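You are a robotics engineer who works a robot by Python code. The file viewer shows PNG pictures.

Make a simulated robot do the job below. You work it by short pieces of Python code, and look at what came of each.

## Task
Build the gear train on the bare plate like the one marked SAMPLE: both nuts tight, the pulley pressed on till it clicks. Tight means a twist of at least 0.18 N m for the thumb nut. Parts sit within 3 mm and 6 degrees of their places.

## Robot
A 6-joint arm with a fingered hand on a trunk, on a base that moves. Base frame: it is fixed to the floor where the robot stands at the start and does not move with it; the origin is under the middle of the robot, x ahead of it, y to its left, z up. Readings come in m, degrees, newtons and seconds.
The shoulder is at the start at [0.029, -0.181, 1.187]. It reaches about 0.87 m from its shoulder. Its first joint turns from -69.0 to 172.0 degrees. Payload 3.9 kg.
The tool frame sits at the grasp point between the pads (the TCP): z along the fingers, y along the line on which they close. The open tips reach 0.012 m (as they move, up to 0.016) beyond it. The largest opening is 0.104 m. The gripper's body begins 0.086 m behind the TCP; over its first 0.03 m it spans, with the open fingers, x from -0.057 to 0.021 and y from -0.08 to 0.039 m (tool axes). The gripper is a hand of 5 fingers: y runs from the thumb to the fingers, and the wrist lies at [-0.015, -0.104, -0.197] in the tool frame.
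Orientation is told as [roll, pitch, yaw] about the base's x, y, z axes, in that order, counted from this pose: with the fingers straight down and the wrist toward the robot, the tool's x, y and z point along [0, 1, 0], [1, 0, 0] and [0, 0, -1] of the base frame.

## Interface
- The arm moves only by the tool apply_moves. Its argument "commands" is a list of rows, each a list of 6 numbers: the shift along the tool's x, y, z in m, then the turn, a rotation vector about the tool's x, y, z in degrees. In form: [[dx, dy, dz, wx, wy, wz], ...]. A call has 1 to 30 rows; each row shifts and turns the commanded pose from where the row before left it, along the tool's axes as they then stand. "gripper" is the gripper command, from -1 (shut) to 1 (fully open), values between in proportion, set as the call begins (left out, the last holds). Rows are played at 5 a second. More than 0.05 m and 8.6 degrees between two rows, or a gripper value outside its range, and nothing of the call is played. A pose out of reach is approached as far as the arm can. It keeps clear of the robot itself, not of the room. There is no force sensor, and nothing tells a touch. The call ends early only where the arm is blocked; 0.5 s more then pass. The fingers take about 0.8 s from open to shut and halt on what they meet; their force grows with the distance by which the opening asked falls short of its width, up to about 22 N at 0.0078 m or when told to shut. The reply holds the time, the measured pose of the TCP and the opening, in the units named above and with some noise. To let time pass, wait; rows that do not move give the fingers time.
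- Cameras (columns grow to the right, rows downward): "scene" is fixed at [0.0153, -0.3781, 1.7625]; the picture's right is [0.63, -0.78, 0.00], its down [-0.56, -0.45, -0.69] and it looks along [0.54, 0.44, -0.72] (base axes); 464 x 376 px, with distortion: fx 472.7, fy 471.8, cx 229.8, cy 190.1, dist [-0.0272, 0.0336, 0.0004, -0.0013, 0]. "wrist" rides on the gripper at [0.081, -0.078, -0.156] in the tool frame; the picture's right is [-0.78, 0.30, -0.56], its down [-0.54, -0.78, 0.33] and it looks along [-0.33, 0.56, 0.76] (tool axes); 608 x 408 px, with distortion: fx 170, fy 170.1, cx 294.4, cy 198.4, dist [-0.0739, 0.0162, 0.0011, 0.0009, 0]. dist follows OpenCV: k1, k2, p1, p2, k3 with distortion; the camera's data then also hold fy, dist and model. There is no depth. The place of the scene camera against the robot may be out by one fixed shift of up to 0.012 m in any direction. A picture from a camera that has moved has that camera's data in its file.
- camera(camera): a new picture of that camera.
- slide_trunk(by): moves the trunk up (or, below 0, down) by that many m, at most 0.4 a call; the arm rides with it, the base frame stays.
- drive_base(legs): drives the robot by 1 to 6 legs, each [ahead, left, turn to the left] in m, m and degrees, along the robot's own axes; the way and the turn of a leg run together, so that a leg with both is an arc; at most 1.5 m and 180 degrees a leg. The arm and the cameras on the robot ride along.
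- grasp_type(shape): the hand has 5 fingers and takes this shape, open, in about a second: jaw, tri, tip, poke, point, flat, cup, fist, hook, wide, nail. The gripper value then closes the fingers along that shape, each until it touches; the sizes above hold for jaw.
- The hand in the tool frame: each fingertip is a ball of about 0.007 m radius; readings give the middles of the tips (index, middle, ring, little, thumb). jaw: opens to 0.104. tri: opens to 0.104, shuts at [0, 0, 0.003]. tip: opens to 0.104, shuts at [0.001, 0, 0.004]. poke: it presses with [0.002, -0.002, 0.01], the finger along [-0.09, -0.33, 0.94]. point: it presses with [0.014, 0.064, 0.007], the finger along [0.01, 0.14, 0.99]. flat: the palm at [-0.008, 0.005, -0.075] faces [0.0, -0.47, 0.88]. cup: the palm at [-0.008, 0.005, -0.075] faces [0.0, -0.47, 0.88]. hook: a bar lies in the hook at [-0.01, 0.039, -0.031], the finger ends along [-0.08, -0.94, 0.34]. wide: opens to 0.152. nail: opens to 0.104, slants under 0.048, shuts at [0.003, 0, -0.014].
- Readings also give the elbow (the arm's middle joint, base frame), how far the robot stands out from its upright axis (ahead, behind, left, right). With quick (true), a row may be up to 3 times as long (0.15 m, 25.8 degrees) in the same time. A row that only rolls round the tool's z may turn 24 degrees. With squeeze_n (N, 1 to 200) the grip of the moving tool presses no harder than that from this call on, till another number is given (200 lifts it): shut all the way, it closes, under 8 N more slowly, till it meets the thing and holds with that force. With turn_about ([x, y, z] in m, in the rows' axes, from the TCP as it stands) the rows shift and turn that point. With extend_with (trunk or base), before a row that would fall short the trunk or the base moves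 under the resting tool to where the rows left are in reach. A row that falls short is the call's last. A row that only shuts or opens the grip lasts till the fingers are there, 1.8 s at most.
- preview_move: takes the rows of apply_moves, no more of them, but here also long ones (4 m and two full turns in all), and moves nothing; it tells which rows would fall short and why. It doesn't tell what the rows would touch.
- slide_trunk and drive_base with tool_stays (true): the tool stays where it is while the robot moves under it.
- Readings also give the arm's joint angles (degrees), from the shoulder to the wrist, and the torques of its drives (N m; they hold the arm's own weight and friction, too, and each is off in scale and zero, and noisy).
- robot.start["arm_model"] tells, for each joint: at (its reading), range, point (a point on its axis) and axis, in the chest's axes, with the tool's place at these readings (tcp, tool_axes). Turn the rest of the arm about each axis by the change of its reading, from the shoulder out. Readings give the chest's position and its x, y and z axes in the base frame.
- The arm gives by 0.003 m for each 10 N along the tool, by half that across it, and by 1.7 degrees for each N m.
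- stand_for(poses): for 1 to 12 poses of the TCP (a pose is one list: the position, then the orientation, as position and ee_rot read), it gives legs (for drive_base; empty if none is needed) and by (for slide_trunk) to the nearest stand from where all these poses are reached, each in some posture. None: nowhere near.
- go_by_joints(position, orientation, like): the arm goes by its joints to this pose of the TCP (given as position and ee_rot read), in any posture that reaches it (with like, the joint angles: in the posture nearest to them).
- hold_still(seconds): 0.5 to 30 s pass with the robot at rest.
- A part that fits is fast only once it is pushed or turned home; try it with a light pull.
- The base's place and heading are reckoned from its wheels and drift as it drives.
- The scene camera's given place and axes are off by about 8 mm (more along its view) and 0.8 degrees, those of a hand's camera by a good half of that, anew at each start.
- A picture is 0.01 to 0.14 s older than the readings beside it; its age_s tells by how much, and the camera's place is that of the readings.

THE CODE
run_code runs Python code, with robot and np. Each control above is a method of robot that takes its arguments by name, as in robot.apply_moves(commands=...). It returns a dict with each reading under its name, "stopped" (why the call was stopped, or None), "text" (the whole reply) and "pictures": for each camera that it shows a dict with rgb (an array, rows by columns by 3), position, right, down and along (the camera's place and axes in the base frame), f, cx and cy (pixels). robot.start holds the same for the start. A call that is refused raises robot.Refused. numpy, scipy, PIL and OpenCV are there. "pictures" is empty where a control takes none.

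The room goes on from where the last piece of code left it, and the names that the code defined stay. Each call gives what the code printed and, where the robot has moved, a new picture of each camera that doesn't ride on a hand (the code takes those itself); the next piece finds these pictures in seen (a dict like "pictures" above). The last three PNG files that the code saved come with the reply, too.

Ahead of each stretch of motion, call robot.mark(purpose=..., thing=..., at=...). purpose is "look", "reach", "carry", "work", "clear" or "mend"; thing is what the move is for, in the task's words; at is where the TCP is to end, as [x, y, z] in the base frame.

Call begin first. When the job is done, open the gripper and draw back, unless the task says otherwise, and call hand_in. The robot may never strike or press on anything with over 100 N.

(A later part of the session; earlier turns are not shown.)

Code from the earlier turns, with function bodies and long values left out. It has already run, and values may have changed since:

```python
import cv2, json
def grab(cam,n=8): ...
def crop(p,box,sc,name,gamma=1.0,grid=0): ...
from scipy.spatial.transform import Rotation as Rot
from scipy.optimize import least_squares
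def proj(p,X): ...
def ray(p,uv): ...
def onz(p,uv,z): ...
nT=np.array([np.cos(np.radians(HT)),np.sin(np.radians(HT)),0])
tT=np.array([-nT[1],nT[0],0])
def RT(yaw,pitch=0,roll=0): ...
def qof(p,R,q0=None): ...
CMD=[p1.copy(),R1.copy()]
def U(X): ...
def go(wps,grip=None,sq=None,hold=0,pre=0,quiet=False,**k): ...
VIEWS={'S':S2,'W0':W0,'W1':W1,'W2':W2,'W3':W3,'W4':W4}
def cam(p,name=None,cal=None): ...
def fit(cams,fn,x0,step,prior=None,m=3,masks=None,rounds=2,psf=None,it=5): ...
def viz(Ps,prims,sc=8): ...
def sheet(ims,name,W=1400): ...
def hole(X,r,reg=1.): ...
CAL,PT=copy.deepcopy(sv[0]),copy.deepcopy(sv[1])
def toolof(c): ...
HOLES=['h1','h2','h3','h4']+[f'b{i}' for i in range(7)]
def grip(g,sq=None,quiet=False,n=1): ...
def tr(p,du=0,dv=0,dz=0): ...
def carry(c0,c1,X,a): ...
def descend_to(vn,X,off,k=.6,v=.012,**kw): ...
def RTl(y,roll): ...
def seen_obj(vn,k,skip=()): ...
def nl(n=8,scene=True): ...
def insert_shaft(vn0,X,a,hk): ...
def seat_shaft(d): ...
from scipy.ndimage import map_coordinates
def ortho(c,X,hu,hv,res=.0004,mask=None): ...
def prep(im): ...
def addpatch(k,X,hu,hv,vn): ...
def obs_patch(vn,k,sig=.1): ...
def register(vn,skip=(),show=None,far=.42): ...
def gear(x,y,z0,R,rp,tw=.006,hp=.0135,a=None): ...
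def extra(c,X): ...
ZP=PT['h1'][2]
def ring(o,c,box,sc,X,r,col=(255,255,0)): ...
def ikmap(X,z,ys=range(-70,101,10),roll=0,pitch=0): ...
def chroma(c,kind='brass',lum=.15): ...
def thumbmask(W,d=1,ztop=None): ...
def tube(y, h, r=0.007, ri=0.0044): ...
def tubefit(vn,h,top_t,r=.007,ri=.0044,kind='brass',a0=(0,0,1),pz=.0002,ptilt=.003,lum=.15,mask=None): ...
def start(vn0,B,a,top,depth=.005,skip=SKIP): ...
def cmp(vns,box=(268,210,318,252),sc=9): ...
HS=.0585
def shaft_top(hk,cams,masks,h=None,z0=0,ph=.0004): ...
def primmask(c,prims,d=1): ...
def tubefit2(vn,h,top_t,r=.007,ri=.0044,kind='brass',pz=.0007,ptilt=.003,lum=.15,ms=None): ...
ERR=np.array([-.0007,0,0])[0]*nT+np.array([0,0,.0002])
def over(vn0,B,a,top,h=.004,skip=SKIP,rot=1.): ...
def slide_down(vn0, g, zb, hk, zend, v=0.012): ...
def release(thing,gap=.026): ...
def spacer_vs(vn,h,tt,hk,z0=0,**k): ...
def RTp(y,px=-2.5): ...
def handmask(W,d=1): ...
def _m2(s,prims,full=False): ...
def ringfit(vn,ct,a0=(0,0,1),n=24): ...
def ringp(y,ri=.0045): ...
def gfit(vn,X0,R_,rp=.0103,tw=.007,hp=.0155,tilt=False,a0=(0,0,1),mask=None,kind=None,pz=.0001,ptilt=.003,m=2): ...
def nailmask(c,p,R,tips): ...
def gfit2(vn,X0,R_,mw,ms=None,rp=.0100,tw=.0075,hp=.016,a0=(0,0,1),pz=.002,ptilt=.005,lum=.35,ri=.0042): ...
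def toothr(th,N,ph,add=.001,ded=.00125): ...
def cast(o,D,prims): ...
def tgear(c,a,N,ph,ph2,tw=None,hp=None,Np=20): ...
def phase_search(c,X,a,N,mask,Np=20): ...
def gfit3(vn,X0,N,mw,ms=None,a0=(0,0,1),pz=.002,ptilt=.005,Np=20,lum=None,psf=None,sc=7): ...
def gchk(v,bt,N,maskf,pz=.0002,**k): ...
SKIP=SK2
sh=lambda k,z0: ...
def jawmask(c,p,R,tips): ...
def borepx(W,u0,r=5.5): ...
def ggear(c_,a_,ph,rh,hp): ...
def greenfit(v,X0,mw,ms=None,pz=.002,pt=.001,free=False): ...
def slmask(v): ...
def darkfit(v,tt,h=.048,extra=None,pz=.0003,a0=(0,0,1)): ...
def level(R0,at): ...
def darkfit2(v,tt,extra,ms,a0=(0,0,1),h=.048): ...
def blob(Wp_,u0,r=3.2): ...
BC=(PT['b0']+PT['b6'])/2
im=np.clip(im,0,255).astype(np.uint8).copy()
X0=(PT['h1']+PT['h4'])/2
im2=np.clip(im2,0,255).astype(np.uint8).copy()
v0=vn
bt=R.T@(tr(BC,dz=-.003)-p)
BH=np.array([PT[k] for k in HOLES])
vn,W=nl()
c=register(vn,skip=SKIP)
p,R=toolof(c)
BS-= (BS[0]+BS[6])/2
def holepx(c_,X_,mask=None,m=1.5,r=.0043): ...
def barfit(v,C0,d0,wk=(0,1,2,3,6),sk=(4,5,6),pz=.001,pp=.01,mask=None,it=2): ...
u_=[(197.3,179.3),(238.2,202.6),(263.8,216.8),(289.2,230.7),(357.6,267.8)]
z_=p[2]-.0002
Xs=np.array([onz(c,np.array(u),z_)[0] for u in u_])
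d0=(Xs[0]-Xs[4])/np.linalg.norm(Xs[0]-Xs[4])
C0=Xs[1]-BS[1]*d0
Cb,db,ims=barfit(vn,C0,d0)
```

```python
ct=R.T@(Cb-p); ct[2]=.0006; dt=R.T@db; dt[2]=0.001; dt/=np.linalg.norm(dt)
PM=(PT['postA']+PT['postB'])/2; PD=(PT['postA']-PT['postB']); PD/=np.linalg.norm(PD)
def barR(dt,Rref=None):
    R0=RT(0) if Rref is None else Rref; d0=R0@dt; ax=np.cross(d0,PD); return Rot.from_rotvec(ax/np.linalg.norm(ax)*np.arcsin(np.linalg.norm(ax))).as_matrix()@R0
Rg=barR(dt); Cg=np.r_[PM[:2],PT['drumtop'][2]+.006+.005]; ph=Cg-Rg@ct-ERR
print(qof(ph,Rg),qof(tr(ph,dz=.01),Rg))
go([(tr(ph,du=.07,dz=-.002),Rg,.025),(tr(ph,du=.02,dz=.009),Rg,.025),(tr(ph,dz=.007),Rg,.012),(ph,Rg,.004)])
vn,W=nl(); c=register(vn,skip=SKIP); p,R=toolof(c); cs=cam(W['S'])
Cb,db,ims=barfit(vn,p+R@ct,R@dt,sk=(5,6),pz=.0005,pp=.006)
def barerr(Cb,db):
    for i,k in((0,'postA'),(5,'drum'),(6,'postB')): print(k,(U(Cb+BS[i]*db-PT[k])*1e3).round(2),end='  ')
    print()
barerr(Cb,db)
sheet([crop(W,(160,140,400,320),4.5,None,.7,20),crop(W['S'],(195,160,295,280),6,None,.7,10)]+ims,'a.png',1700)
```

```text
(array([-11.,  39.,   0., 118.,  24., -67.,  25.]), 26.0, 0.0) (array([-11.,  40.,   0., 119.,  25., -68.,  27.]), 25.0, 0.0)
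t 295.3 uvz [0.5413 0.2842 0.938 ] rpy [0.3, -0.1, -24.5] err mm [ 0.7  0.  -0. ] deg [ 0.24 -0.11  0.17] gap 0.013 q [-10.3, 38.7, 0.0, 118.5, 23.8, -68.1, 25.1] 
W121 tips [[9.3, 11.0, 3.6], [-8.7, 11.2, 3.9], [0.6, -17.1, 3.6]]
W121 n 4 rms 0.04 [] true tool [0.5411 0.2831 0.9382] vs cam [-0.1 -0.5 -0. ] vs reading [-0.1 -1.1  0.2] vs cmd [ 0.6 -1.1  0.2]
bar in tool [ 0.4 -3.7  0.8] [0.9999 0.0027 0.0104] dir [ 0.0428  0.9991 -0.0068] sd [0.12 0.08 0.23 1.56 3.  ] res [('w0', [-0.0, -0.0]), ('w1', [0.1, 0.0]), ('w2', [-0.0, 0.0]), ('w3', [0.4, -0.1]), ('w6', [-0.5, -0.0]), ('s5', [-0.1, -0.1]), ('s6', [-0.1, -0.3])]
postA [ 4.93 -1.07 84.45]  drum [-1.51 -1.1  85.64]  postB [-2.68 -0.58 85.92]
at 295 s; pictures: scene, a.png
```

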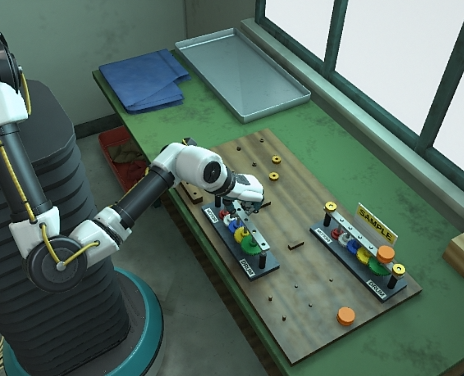

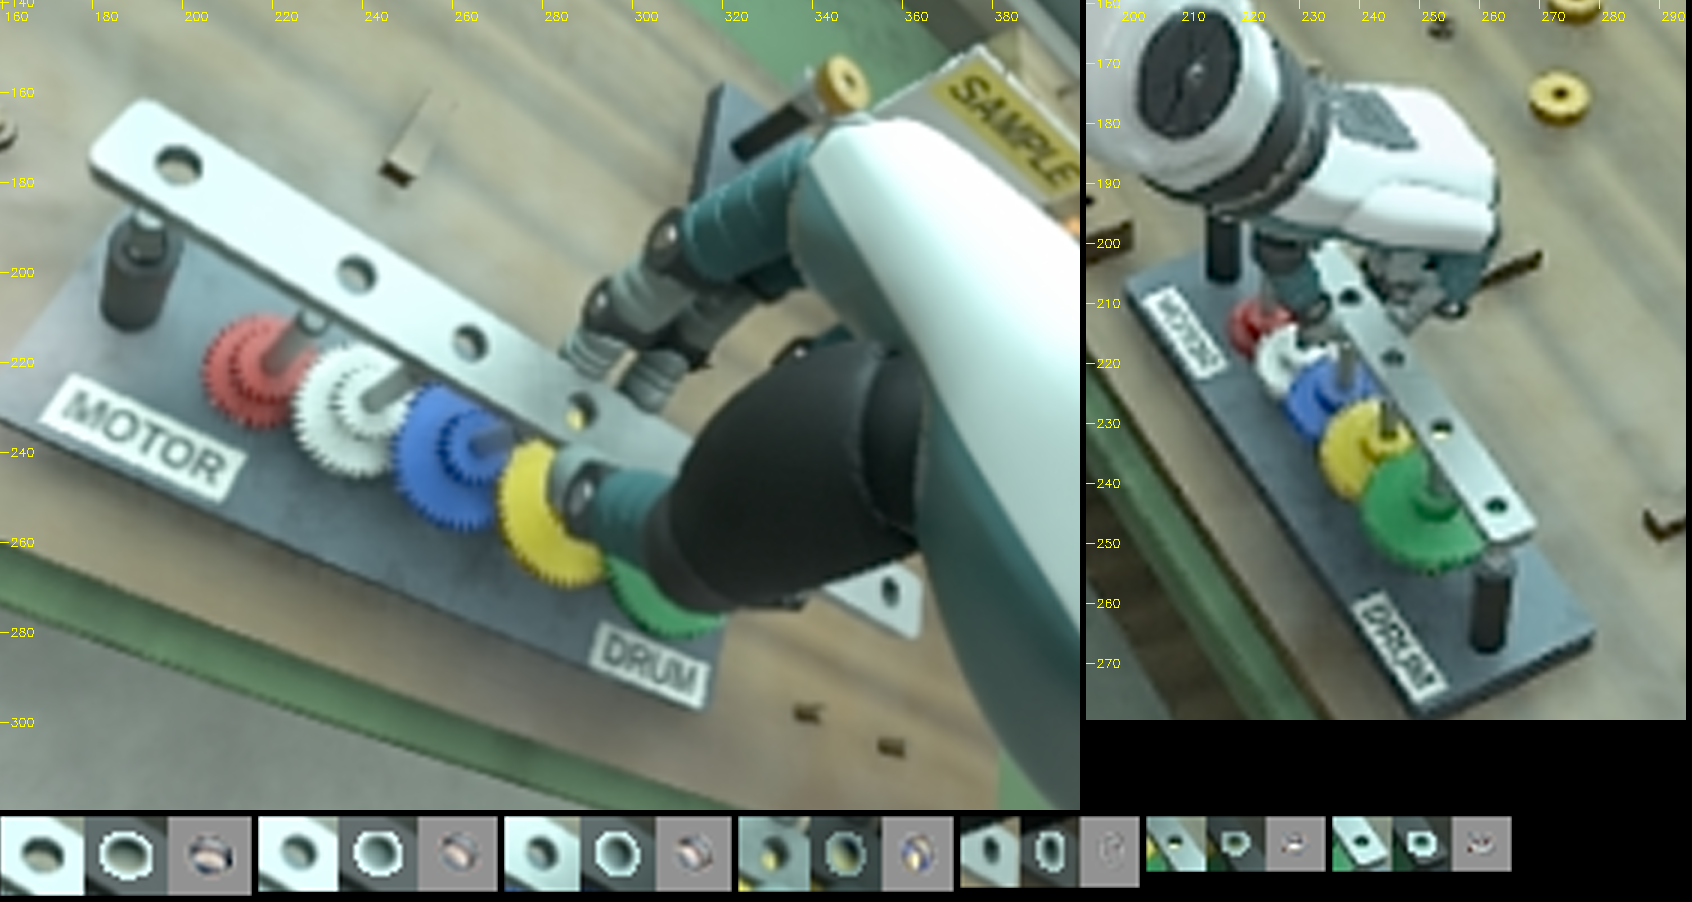

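```python
def barmove(Cb,db,ztop,du=.0003,dv=0,kp=.5,v=.002,w=.7,mid=None):
    dd=db.copy(); dd[2]*=kp; dd/=np.linalg.norm(dd); ax=np.cross(dd,PD); Rr=Rot.from_rotvec(ax).as_matrix()
    Cg=tr(np.r_[PM[:2],ztop],du=du,dv=dv); pn=Cg+Rr@(CMD[0]-Cb); Rn=Rr@CMD[1]
    print('shift',(U(Cg-Cb)*1e3).round(2),'turn',np.degrees(U(ax)).round(2))
    wp=[(pn,Rn,v)] if mid is None else [(np.r_[pn[:2],CMD[0][2]-mid],Rn,v),(pn,Rn,.003)]
    go(wp,w=w)
def barlook(Cb,db,**k):
    global vn,W,c,p,R,cs
    c0=c; vn,W=nl(); c=register(vn,skip=SKIP); p,R=toolof(c); cs=cam(W['S']); C1,d1=carry(c0,c,Cb,db); print('pred'); barerr(C1,d1)
    kk=dict(sk=(5,6),pz=.0005,pp=.006); kk.update(k); C2,d2,ims=barfit(vn,C1,d1,**kk); barerr(C2,d2); print(W['tq'])
    sheet([crop(W,(160,140,400,320),4.5,None,.7,20),crop(W['S'],(195,160,295,280),6,None,.7,10)]+ims,'a.png',1700); return C2,d2
barmove(Cb,db,PT['drumtop'][2]+.006+.0025,dv=-.0002)
Cb,db=barlook(Cb,db)
```

```text
shift [-0.82  0.62 -2.26] turn [ 0.2  -0.    2.03]
t 296.6 uvz [0.5405 0.2839 0.9355] rpy [0.1, -0.1, -22.8] err mm [ 0.9 -1.  -0.3] deg [-0.15 -0.1  -0.15] gap 0.013 q [-10.7, 39.4, 0.0, 118.4, 25.2, -67.0, 23.8] 
W122 tips [[9.3, 11.0, 3.6], [-8.7, 11.2, 3.9], [0.6, -17.1, 3.6]]
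W122 n 4 rms 0.05 [] true tool [0.54   0.284  0.9364] vs cam [1.9 0.7 0.7] vs reading [-0.5  0.2  0.9] vs cmd [ 0.4 -0.8  0.7]
pred
postA [ 0.73 -0.09 82.83]  drum [-0.63 -0.26 83.73]  postB [-0.63  0.22 83.93]  
bar in tool [ 0.3 -3.6  0.7] [ 0.9997 -0.0117  0.0195] dir [-0.0006  0.9999 -0.0142] sd [0.12 0.08 0.21 1.56 2.57] res [('w0', [-0.0, -0.0]), ('w1', [-0.0, 0.0]), ('w2', [-0.0, -0.0]), ('w3', [0.5, -0.1]), ('w6', [-0.1, -0.1]), ('s5', [0.1, 0.1]), ('s6', [-0.2, 0.1])]
postA [-0.7  -0.18 81.97]  drum [ 0.43 -0.35 84.45]  postB [ 1.01  0.13 85.03]  
[5.0, 9.34, 1.67, 5.45, -1.4, 1.0, -0.03]
at 297 s; pictures: scene, a.png
```

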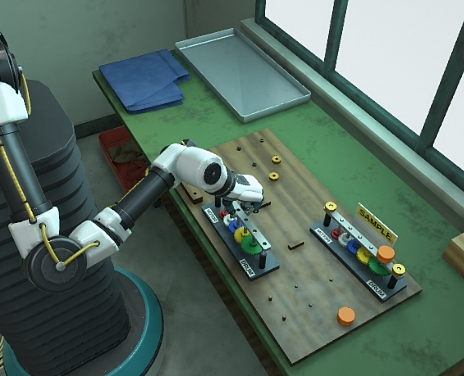

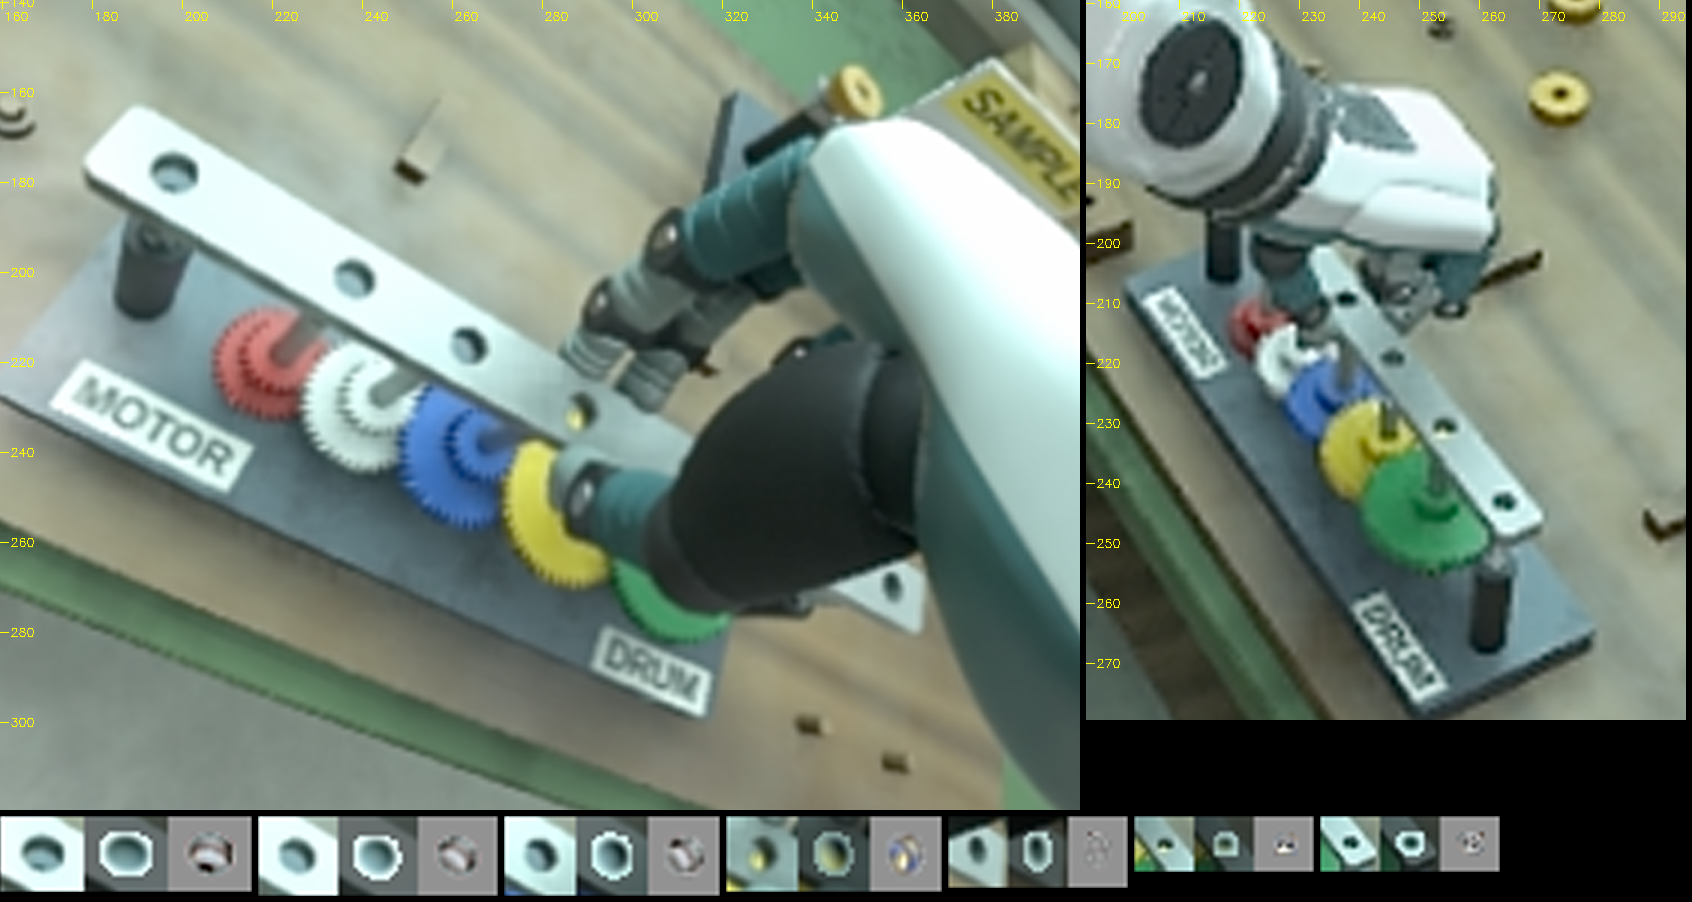

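```python
dmid=(db+np.r_[PD[:2],db[2]])/2; dmid/=np.linalg.norm(dmid)
barmove(Cb,dmid,ZP+.0762,du=.0002,dv=0,kp=.6,v=.003,mid=.001)
Cb,db=barlook(Cb,db,sk=(4,6))
```

```text
shift [ 0.04  0.02 -7.3 ] turn [ 0.49 -0.   -0.23]
t 297.7 uvz [0.5405 0.2843 0.9276] rpy [0.7, -0.3, -22.7] err mm [ 0.8 -0.6 -0.9] deg [-0.05 -0.31  0.17] gap 0.0131 q [-10.9, 38.8, 0.0, 117.3, 25.2, -65.6, 23.2] 
W123 tips [[9.3, 11.0, 3.6], [-8.5, 10.8, 2.9], [0.6, -17.1, 3.6]]
W123 n 4 rms 0.04 [] true tool [0.541  0.2838 0.929 ] vs cam [-1.  -2.   0.1] vs reading [ 0.4 -0.5  1.4] vs cmd [ 1.3 -1.1  0.5]
pred
postA [ 0.26 -0.43 75.43]  drum [ 1.32 -0.62 76.48]  postB [ 1.88 -0.14 76.72]  
bar in tool [ 0.4 -3.7  0.5] [0.9998 0.003  0.0221] dir [ 0.0146  0.9999 -0.0086] sd [0.12 0.08 0.22 1.54 2.57] res [('w0', [-0.0, -0.0]), ('w1', [-0.1, -0.0]), ('w2', [-0.0, 0.0]), ('w3', [0.4, 0.0]), ('w6', [0.1, -0.1]), ('s4', [0.1, 0.2]), ('s6', [0.0, 0.4])]
postA [ 1.69 -0.34 75.33]  drum [ 0.18 -0.51 76.83]  postB [ 0.15 -0.03 77.18]  
[4.74, 8.69, 1.51, 5.32, -1.42, 1.1, 0.0]
at 298 s; pictures: scene, a.png
```

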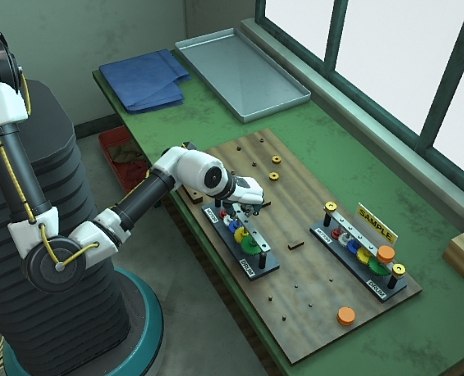

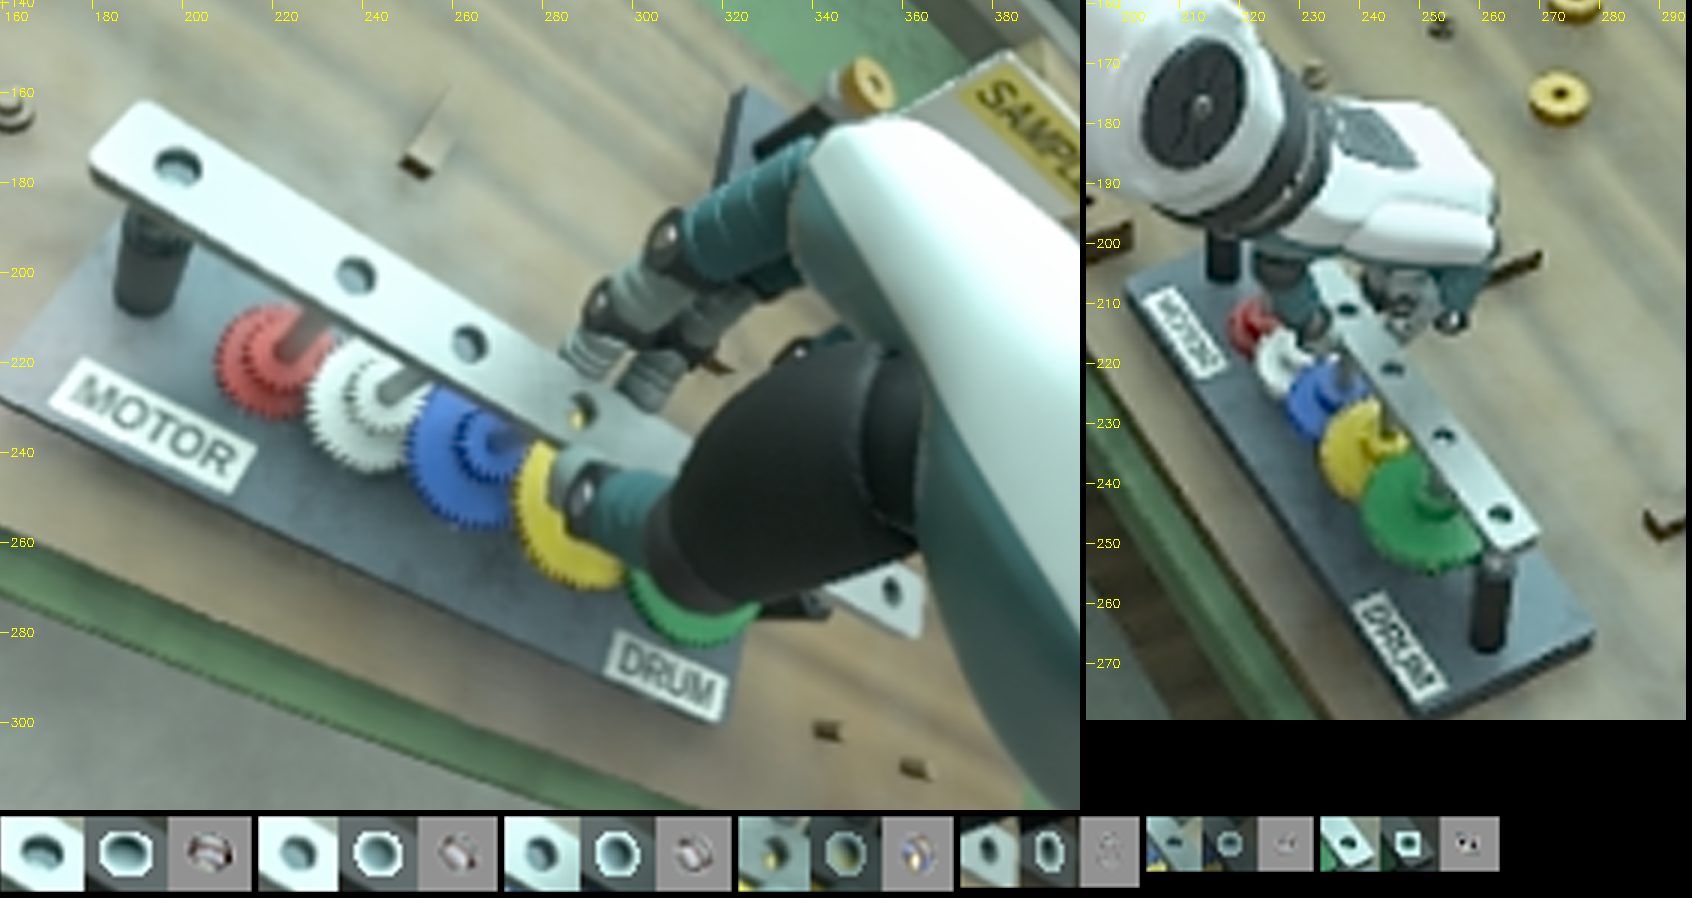

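```python
pn=tr(CMD[0],du=-.0008,dv=.0003); go([(tr(pn,dz=-.0003),CMD[1],.001),(tr(pn,dz=-.0085),CMD[1],.0025)])
Cb,db=barlook(Cb,db,wk=(1,2,3),sk=(3,4),pp=.008)
```

```text
t 299.1 uvz [0.5395 0.2852 0.9214] rpy [0.7, -0.3, -22.7] err mm [0.6 0.  1.4] deg [-0.05 -0.31  0.17] gap 0.0131 q [-11.1, 37.5, 0.0, 116.5, 24.4, -64.9, 22.3] 
W124 tips [[7.7, 11.4, 3.6], [-9.0, 11.7, 3.7], [-0.7, -17.2, 3.3]]
W124 n 4 rms 0.08 [] true tool [0.5397 0.2849 0.921 ] vs cam [ 0.4 -1.2  1.4] vs reading [ 0.2 -0.3 -0.4] vs cmd [ 0.8 -0.3  1. ]
pred
postA [ 0.49  0.79 67.27]  drum [-1.09  0.62 68.86]  postB [-1.14  1.1  69.23]  
bar in tool [-0.  -3.3  0.6] [ 0.9996 -0.0194  0.0217] dir [-0.0075  0.9999 -0.0088] sd [0.19 0.14 0.31 4.97 7.57] res [('w1', [-0.0, -0.0]), ('w2', [-0.0, -0.0]), ('w3', [0.3, -0.1]), ('s3', [-0.1, 0.1]), ('s4', [-0.0, 0.1])]
postA [-1.5   0.41 67.25]  drum [ 0.85  0.23 68.8 ]  postB [ 1.71  0.71 69.15]  
[4.48, 7.99, 1.87, 5.74, -1.56, 1.04, -0.08]
at 299 s; pictures: scene, a.png
```

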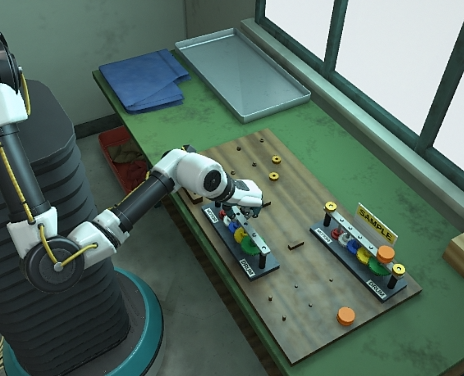

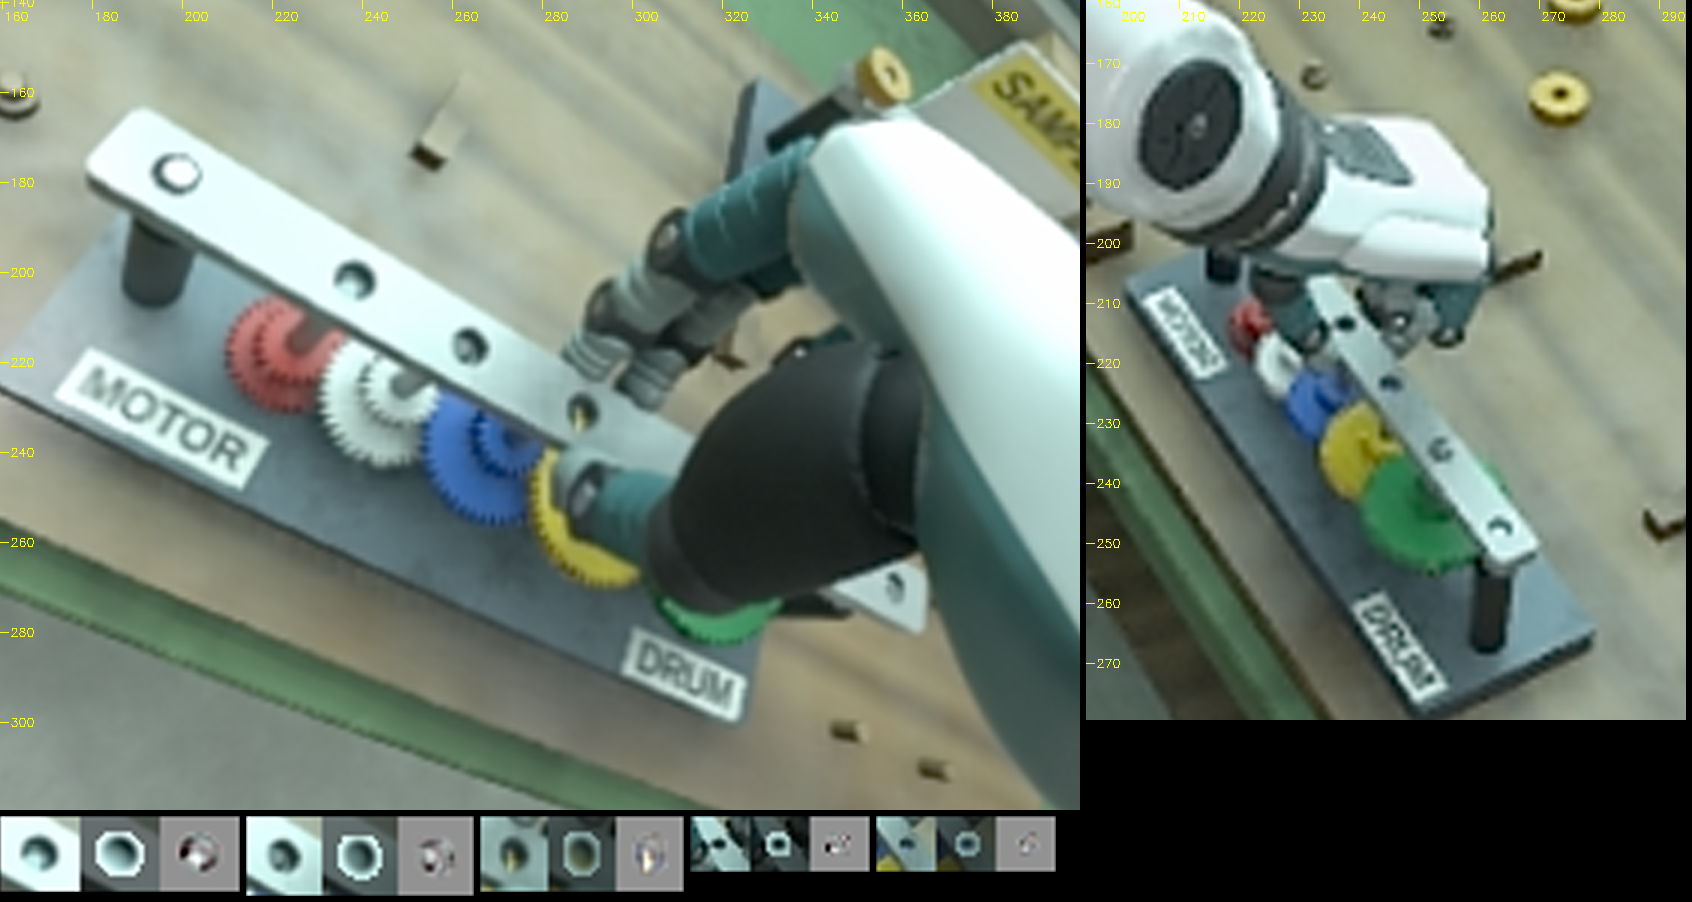

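```python
pn=tr(CMD[0],du=.0011,dv=-.0003); go([(tr(pn,dz=-.0015),CMD[1],.0015),(tr(pn,dz=-.0085),CMD[1],.002)])
vn,W=nl(); c=register(vn,skip=SKIP); p,R=toolof(c); print(W['tq'])
sheet([crop(W,(160,140,400,320),4.5,None,.7,20),crop(W['S'],(195,160,295,280),6,None,.7,10)],'a.png',1700)
```

```text
t 300.5 uvz [0.5411 0.2842 0.9152] rpy [0.7, -0.6, -22.7] err mm [ 1.1 -0.7  3.7] deg [-0.05 -0.61  0.17] gap 0.0137 q [-10.8, 36.7, 0.0, 115.3, 24.2, -64.0, 21.3] 
W125 tips [[8.0, 9.6, 3.1], [-9.0, 11.8, 2.0], [-0.7, -17.2, 3.3]]
W125 n 4 rms 0.07 [] true tool [0.5409 0.284  0.9166] vs cam [-0.   0.5  0.3] vs reading [-0.2 -0.2  1.4] vs cmd [ 0.9 -0.9  5.1]
[3.44, 6.54, 1.64, 3.18, -0.77, 0.5, -0.14]
at 301 s; pictures: scene, a.png
```

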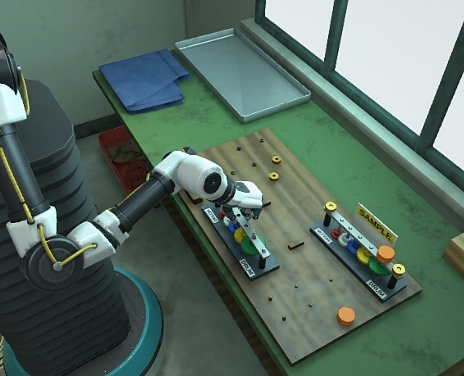

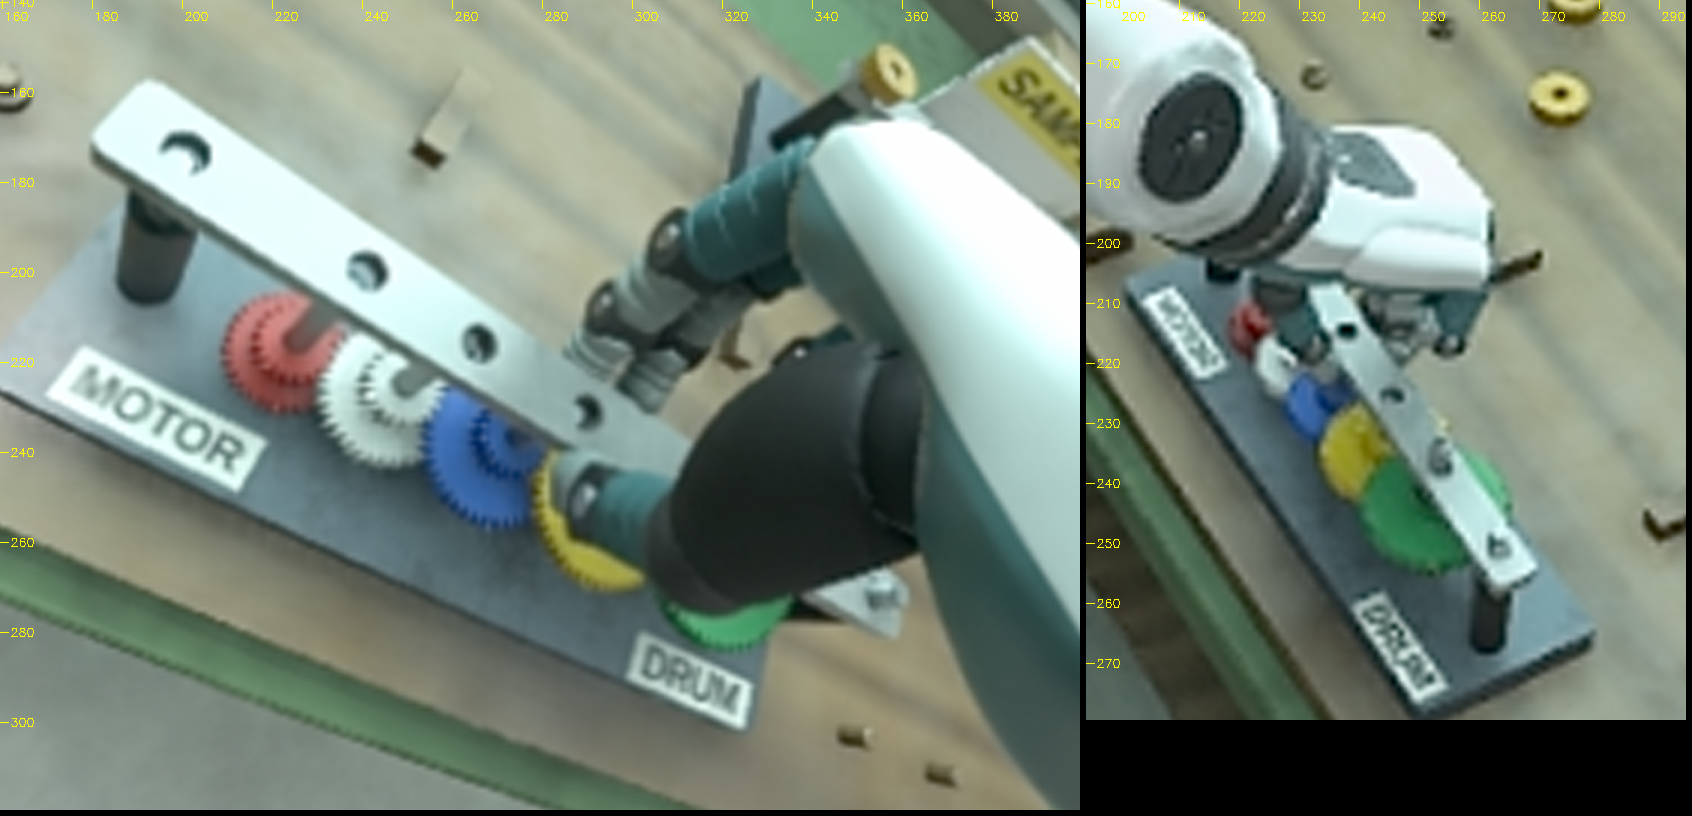

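```python
Wh=grab('wrist',24); W['rgb']=(W['rgb']+3*Wh['rgb'])/4; c=cam(W,vn); cs=cam(W['S'])
d0=PD+[0,0,.045]; d0/=np.linalg.norm(d0)
C2,d2,ims=barfit(vn,np.r_[PM[:2],ZP+.064],d0,wk=(0,1,2,3),sk=(3,4),pz=.002,pp=.02); barerr(C2,d2)
for i in range(7): print(i,round((C2+BS[i]*d2-ZP)[2]*1e3,1),end='; ')
o=crop(W,(225,185,305,245),18,None,1.,5); o2=crop(VIEWS['W124'],(225,185,305,245),9,None,1.,5)
sheet([o,o2],'a.png',1500)
```

```text
bar in tool [-0.4 -2.2 -0.1] [ 0.9964 -0.0596 -0.0601] dir [-0.0497  0.9961  0.0729] sd [ 0.48  0.22  0.63  7.66 13.82] res [('w0', [0.2, -0.4]), ('w1', [-1.0, 1.7]), ('w2', [-0.1, 0.3]), ('w3', [0.9, -1.0]), ('s3', [0.6, -0.2]), ('s4', [1.4, -0.3])]
postA [-3.73 -1.31 72.3 ]  drum [ 5.97 -0.82 59.57]  postB [ 8.54 -0.18 56.62]  
0 72.3; 1 69.3; 2 67.2; 3 64.9; 4 62.3; 5 59.6; 6 56.6;
at 301 s; pictures: a.png
```

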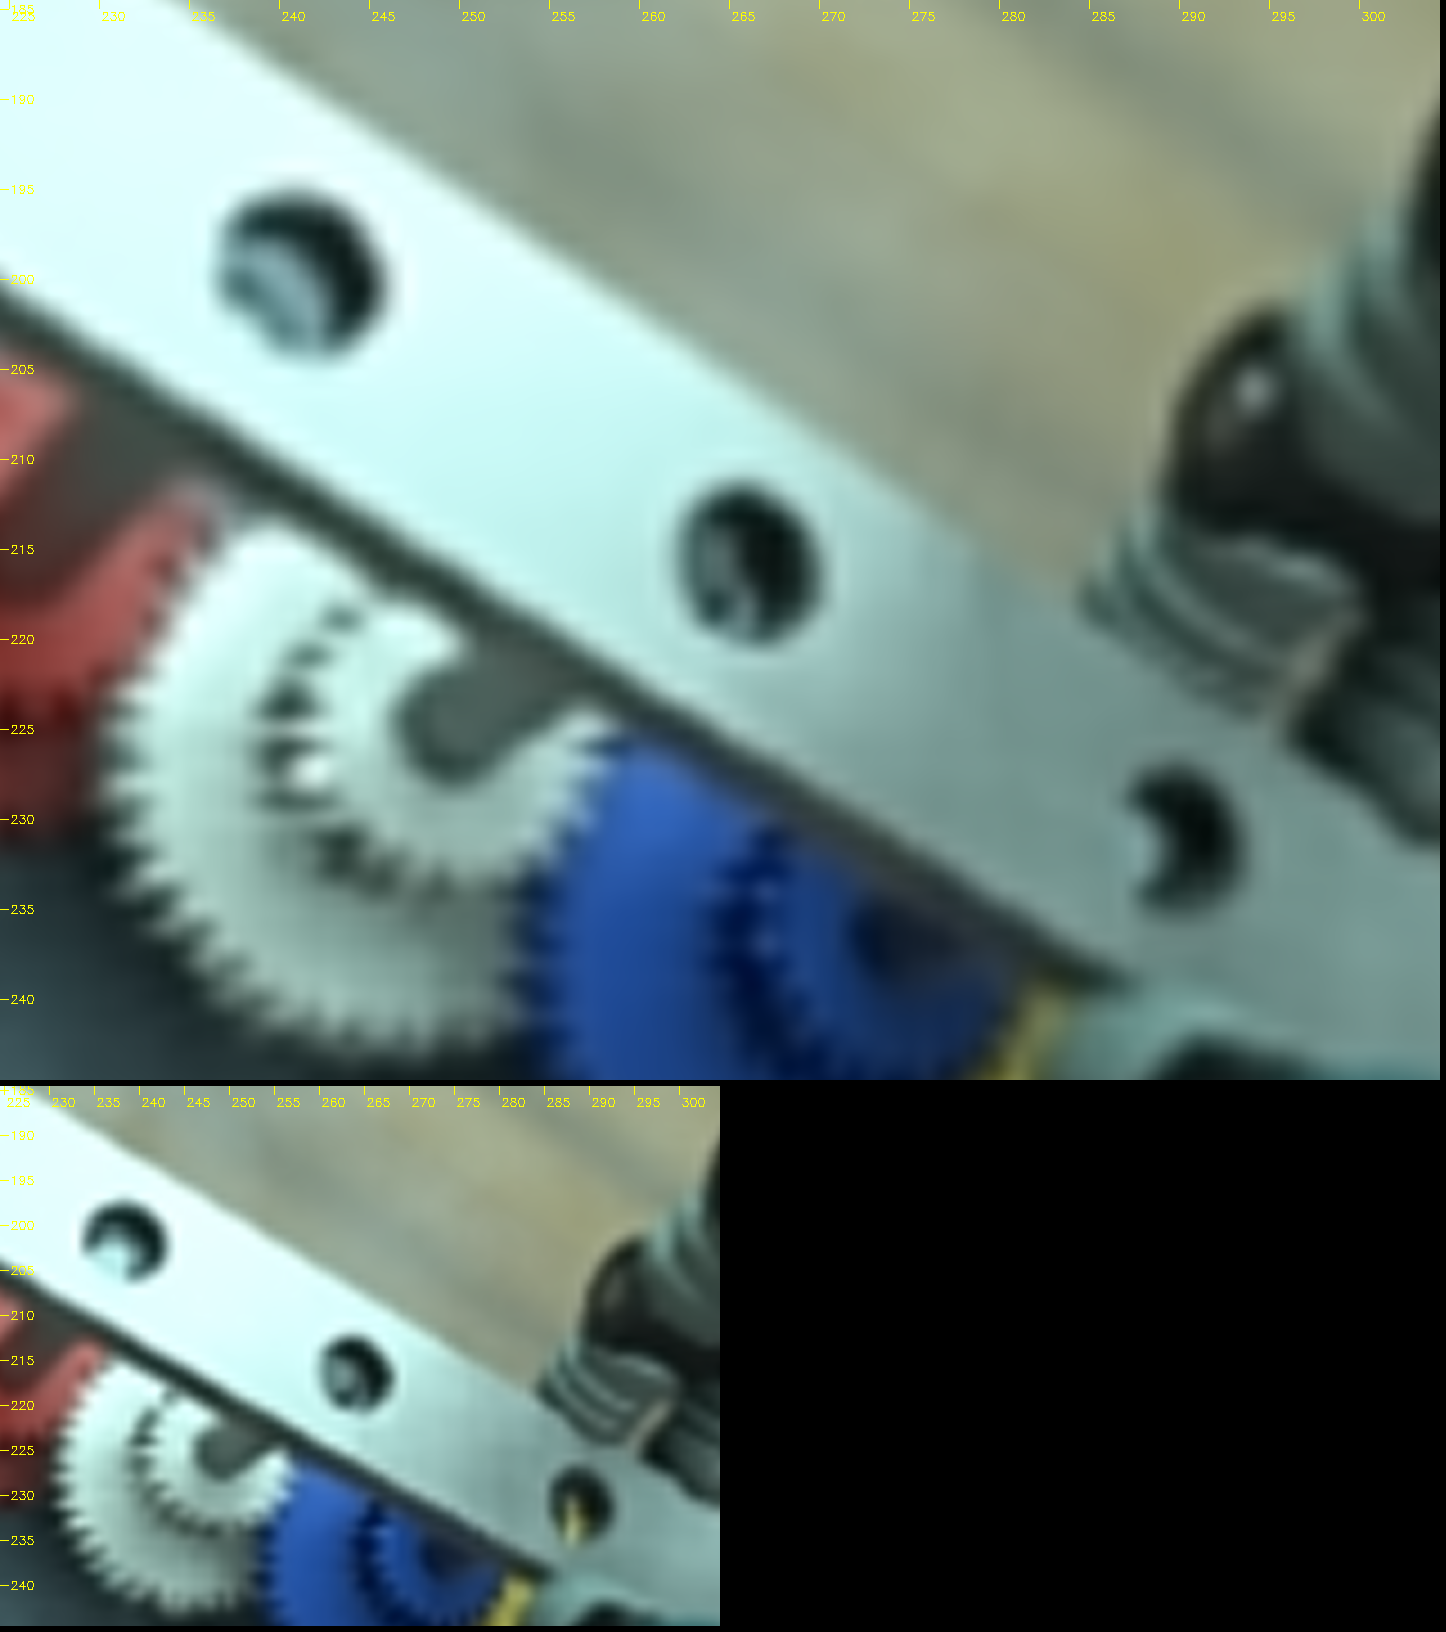

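```python
def edgecirc(im,u0,r0):
    g=im.mean(2); u=np.array(u0,float); pts=[]
    for t in np.linspace(0,2*np.pi,48,endpoint=False):
        rr=np.linspace(r0-2,r0+2.5,46); v=map_coordinates(g,[u[1]+rr*np.sin(t),u[0]+rr*np.cos(t)],order=3); d=np.gradient(v); k=d.argmax(); pts.append((*(u+rr[k]*np.array([np.cos(t),np.sin(t)])),d[k]))
    return np.array(pts)
E=[edgecirc(W['rgb'],u,r) for u,r in [((200.9,173.5),5.6),((241.3,199.7),4.7),((266,215.8),4.3),((289.7,231.1),4.)]]
def barres(y,E,c_):
    d=tT+y[3]*nT+[0,0,y[4]]; d/=np.linalg.norm(d); n=np.cross(nT,d); n/=np.linalg.norm(n); out=[]
    for i,e in enumerate(E):
        H=y[:3]+BS[i]*d; rays=ray(c_,e[:,:2]); X_=c_['position']+rays*((H-c_['position'])@n/(rays@n))[:,None]; w=np.clip(e[:,2]/np.percentile(e[:,2],70),0,1)**2
        out.append((np.linalg.norm(X_-H,axis=1)-y[5])*w/.0003)
    eA=U(y[:3]+BS[0]*d-PT['postA']); eB=U(y[:3]+BS[6]*d-PT['postB'])
    return np.r_[np.concatenate(out),eA[:2]/.0006,eB[:2]/.0006,(y[5]-.0044)/.0001]
o=least_squares(barres,[*PM[:2],ZP+.064,0.007,.05,.0044],args=(E,c),loss='soft_l1',x_scale=[1e-3]*3+[1e-2]*2+[1e-3]); y=o.x; d3=tT+y[3]*nT+[0,0,y[4]]; d3/=np.linalg.norm(d3); C3=y[:3]
print(y[5],U(d3)); barerr(C3,d3)
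for i,k in enumerate(['postA','h1','h2','h3','h4','drum','postB']): print(k,(U(C3+BS[i]*d3-PT[k])*1e3).round(1))
bx3=(228,190,298,240); o=crop(W,bx3,20,None,.7,5)
def circ(o,c_,X_,r,col,bx_=bx3,sc=20):
    th=np.linspace(0,2*np.pi,50); pts=proj(c_,X_+np.c_[np.cos(th),np.sin(th),0*th]*r); cv2.polylines(o,[((pts-bx_[:2]+.5)*sc).astype(np.int32)],True,col,1)
for i,k,off in[(1,'h1',(.2,0)),(2,'h2',(1.9,0)),(3,'h3',(.5,0))]:
    circ(o,c,C3+BS[i]*d3,.0044,(255,255,0)); circ(o,c,C3+BS[i]*d3-[0,0,.006],.0044,(255,0,0)); circ(o,c,tr(PT[k],du=off[0]/1e3,dv=off[1]/1e3,dz=HS),.0026,(0,255,0)); circ(o,c,tr(PT[k],du=off[0]/2.2e3,dz=.015+.008*(i-1)),.0035,(0,255,0))
sheet([o],'a.png',1500)
```

```text
0.004397023802538743 [0.0082 0.9973 0.0723]
postA [ 0.58 -1.27 72.58]  drum [ 0.18 -1.   59.96]  postB [ 0.4  -0.41 57.04]  
postA [ 0.6 -1.3 72.6]
h1 [ 0.7 -1.3 69.6]
h2 [ 0.7 -1.2 67.5]
h3 [ 0.7 -1.2 65.2]
h4 [ 0.7 -1.1 62.7]
drum [ 0.2 -1.  60. ]
postB [ 0.4 -0.4 57. ]
at 301 s; pictures: a.png
```

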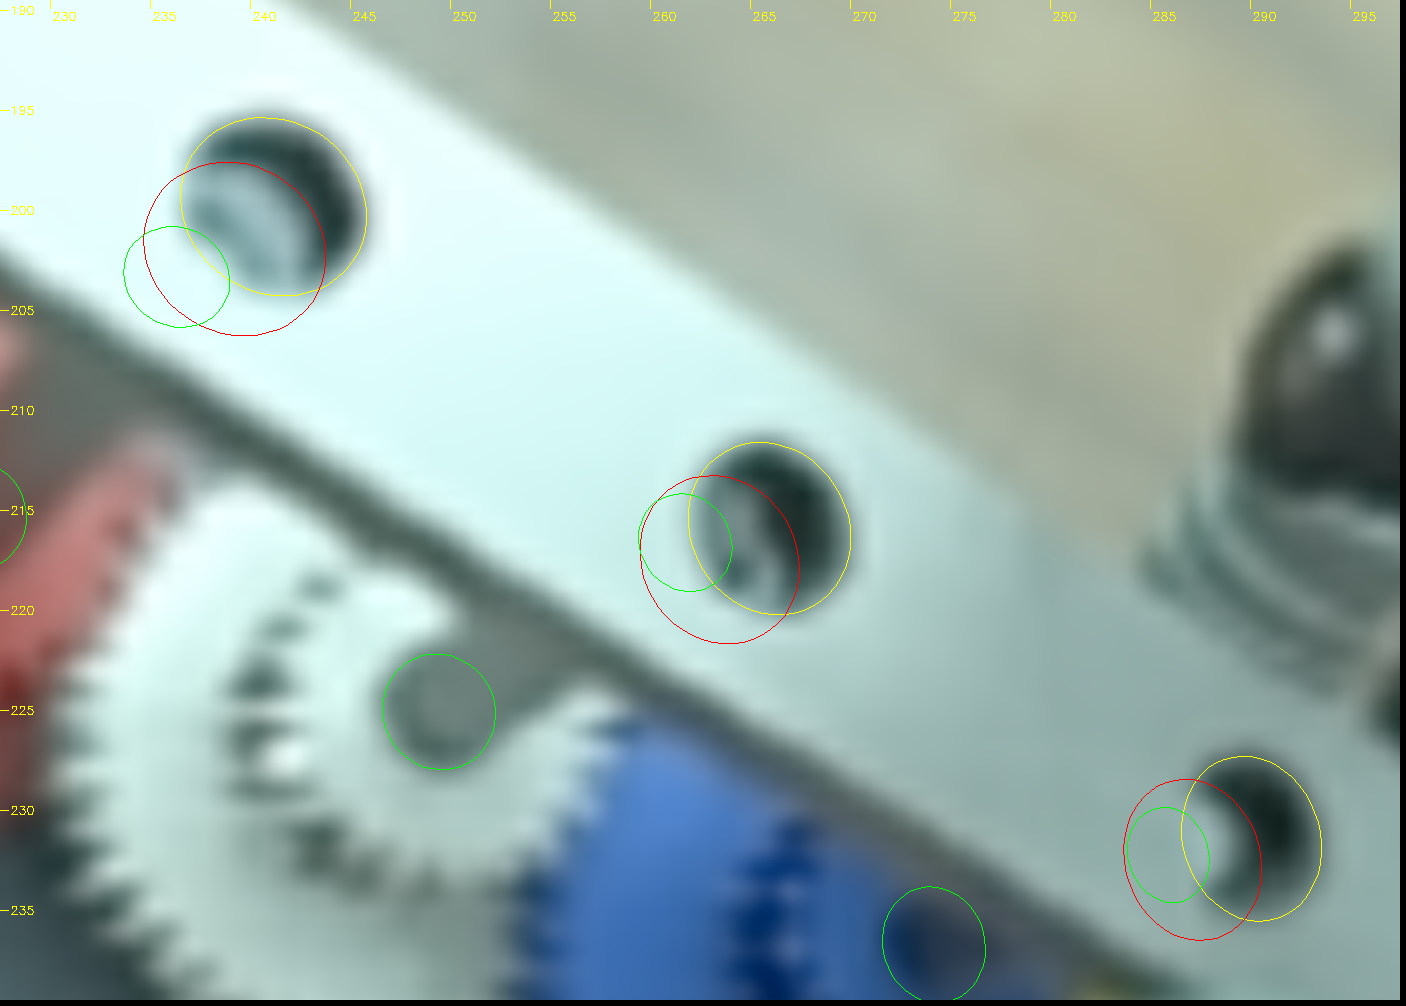

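```python
ims=[]
for v,k in [('W117','postA'),('W109','postB')]:
    c_=cam(VIEWS[v],v); u=proj(c_,tr(PT[k],dz=.035))[0]; b_=(int(u[0])-22,int(u[1])-14,int(u[0])+22,int(u[1])+14); o=crop(VIEWS[v],b_,16,None,.7,5)
    for z,r_,col in((0,.0077,(255,255,0)),(.048,.0077,(255,0,0)),(.052,.0077,(0,255,0)),(.0676,.003,(0,255,255))): circ(o,c_,tr(PT[k],dz=z),r_,col,np.array(b_),16)
    ims.append(o)
ims.append(crop(W,(240,145,275,182),14,None,.7,5)); ims.append(crop(VIEWS['W120'],(210,195,245,232),14,None,.7,5))
ims.append(crop(W,(322,145,372,182),14,None,.7,5))
ims.append(crop(VIEWS['W41'],(0,0,608,408),1.2,None,.8,50))
sheet(ims,'a.png',1500)
```

```text
at 301 s; pictures: a.png
```

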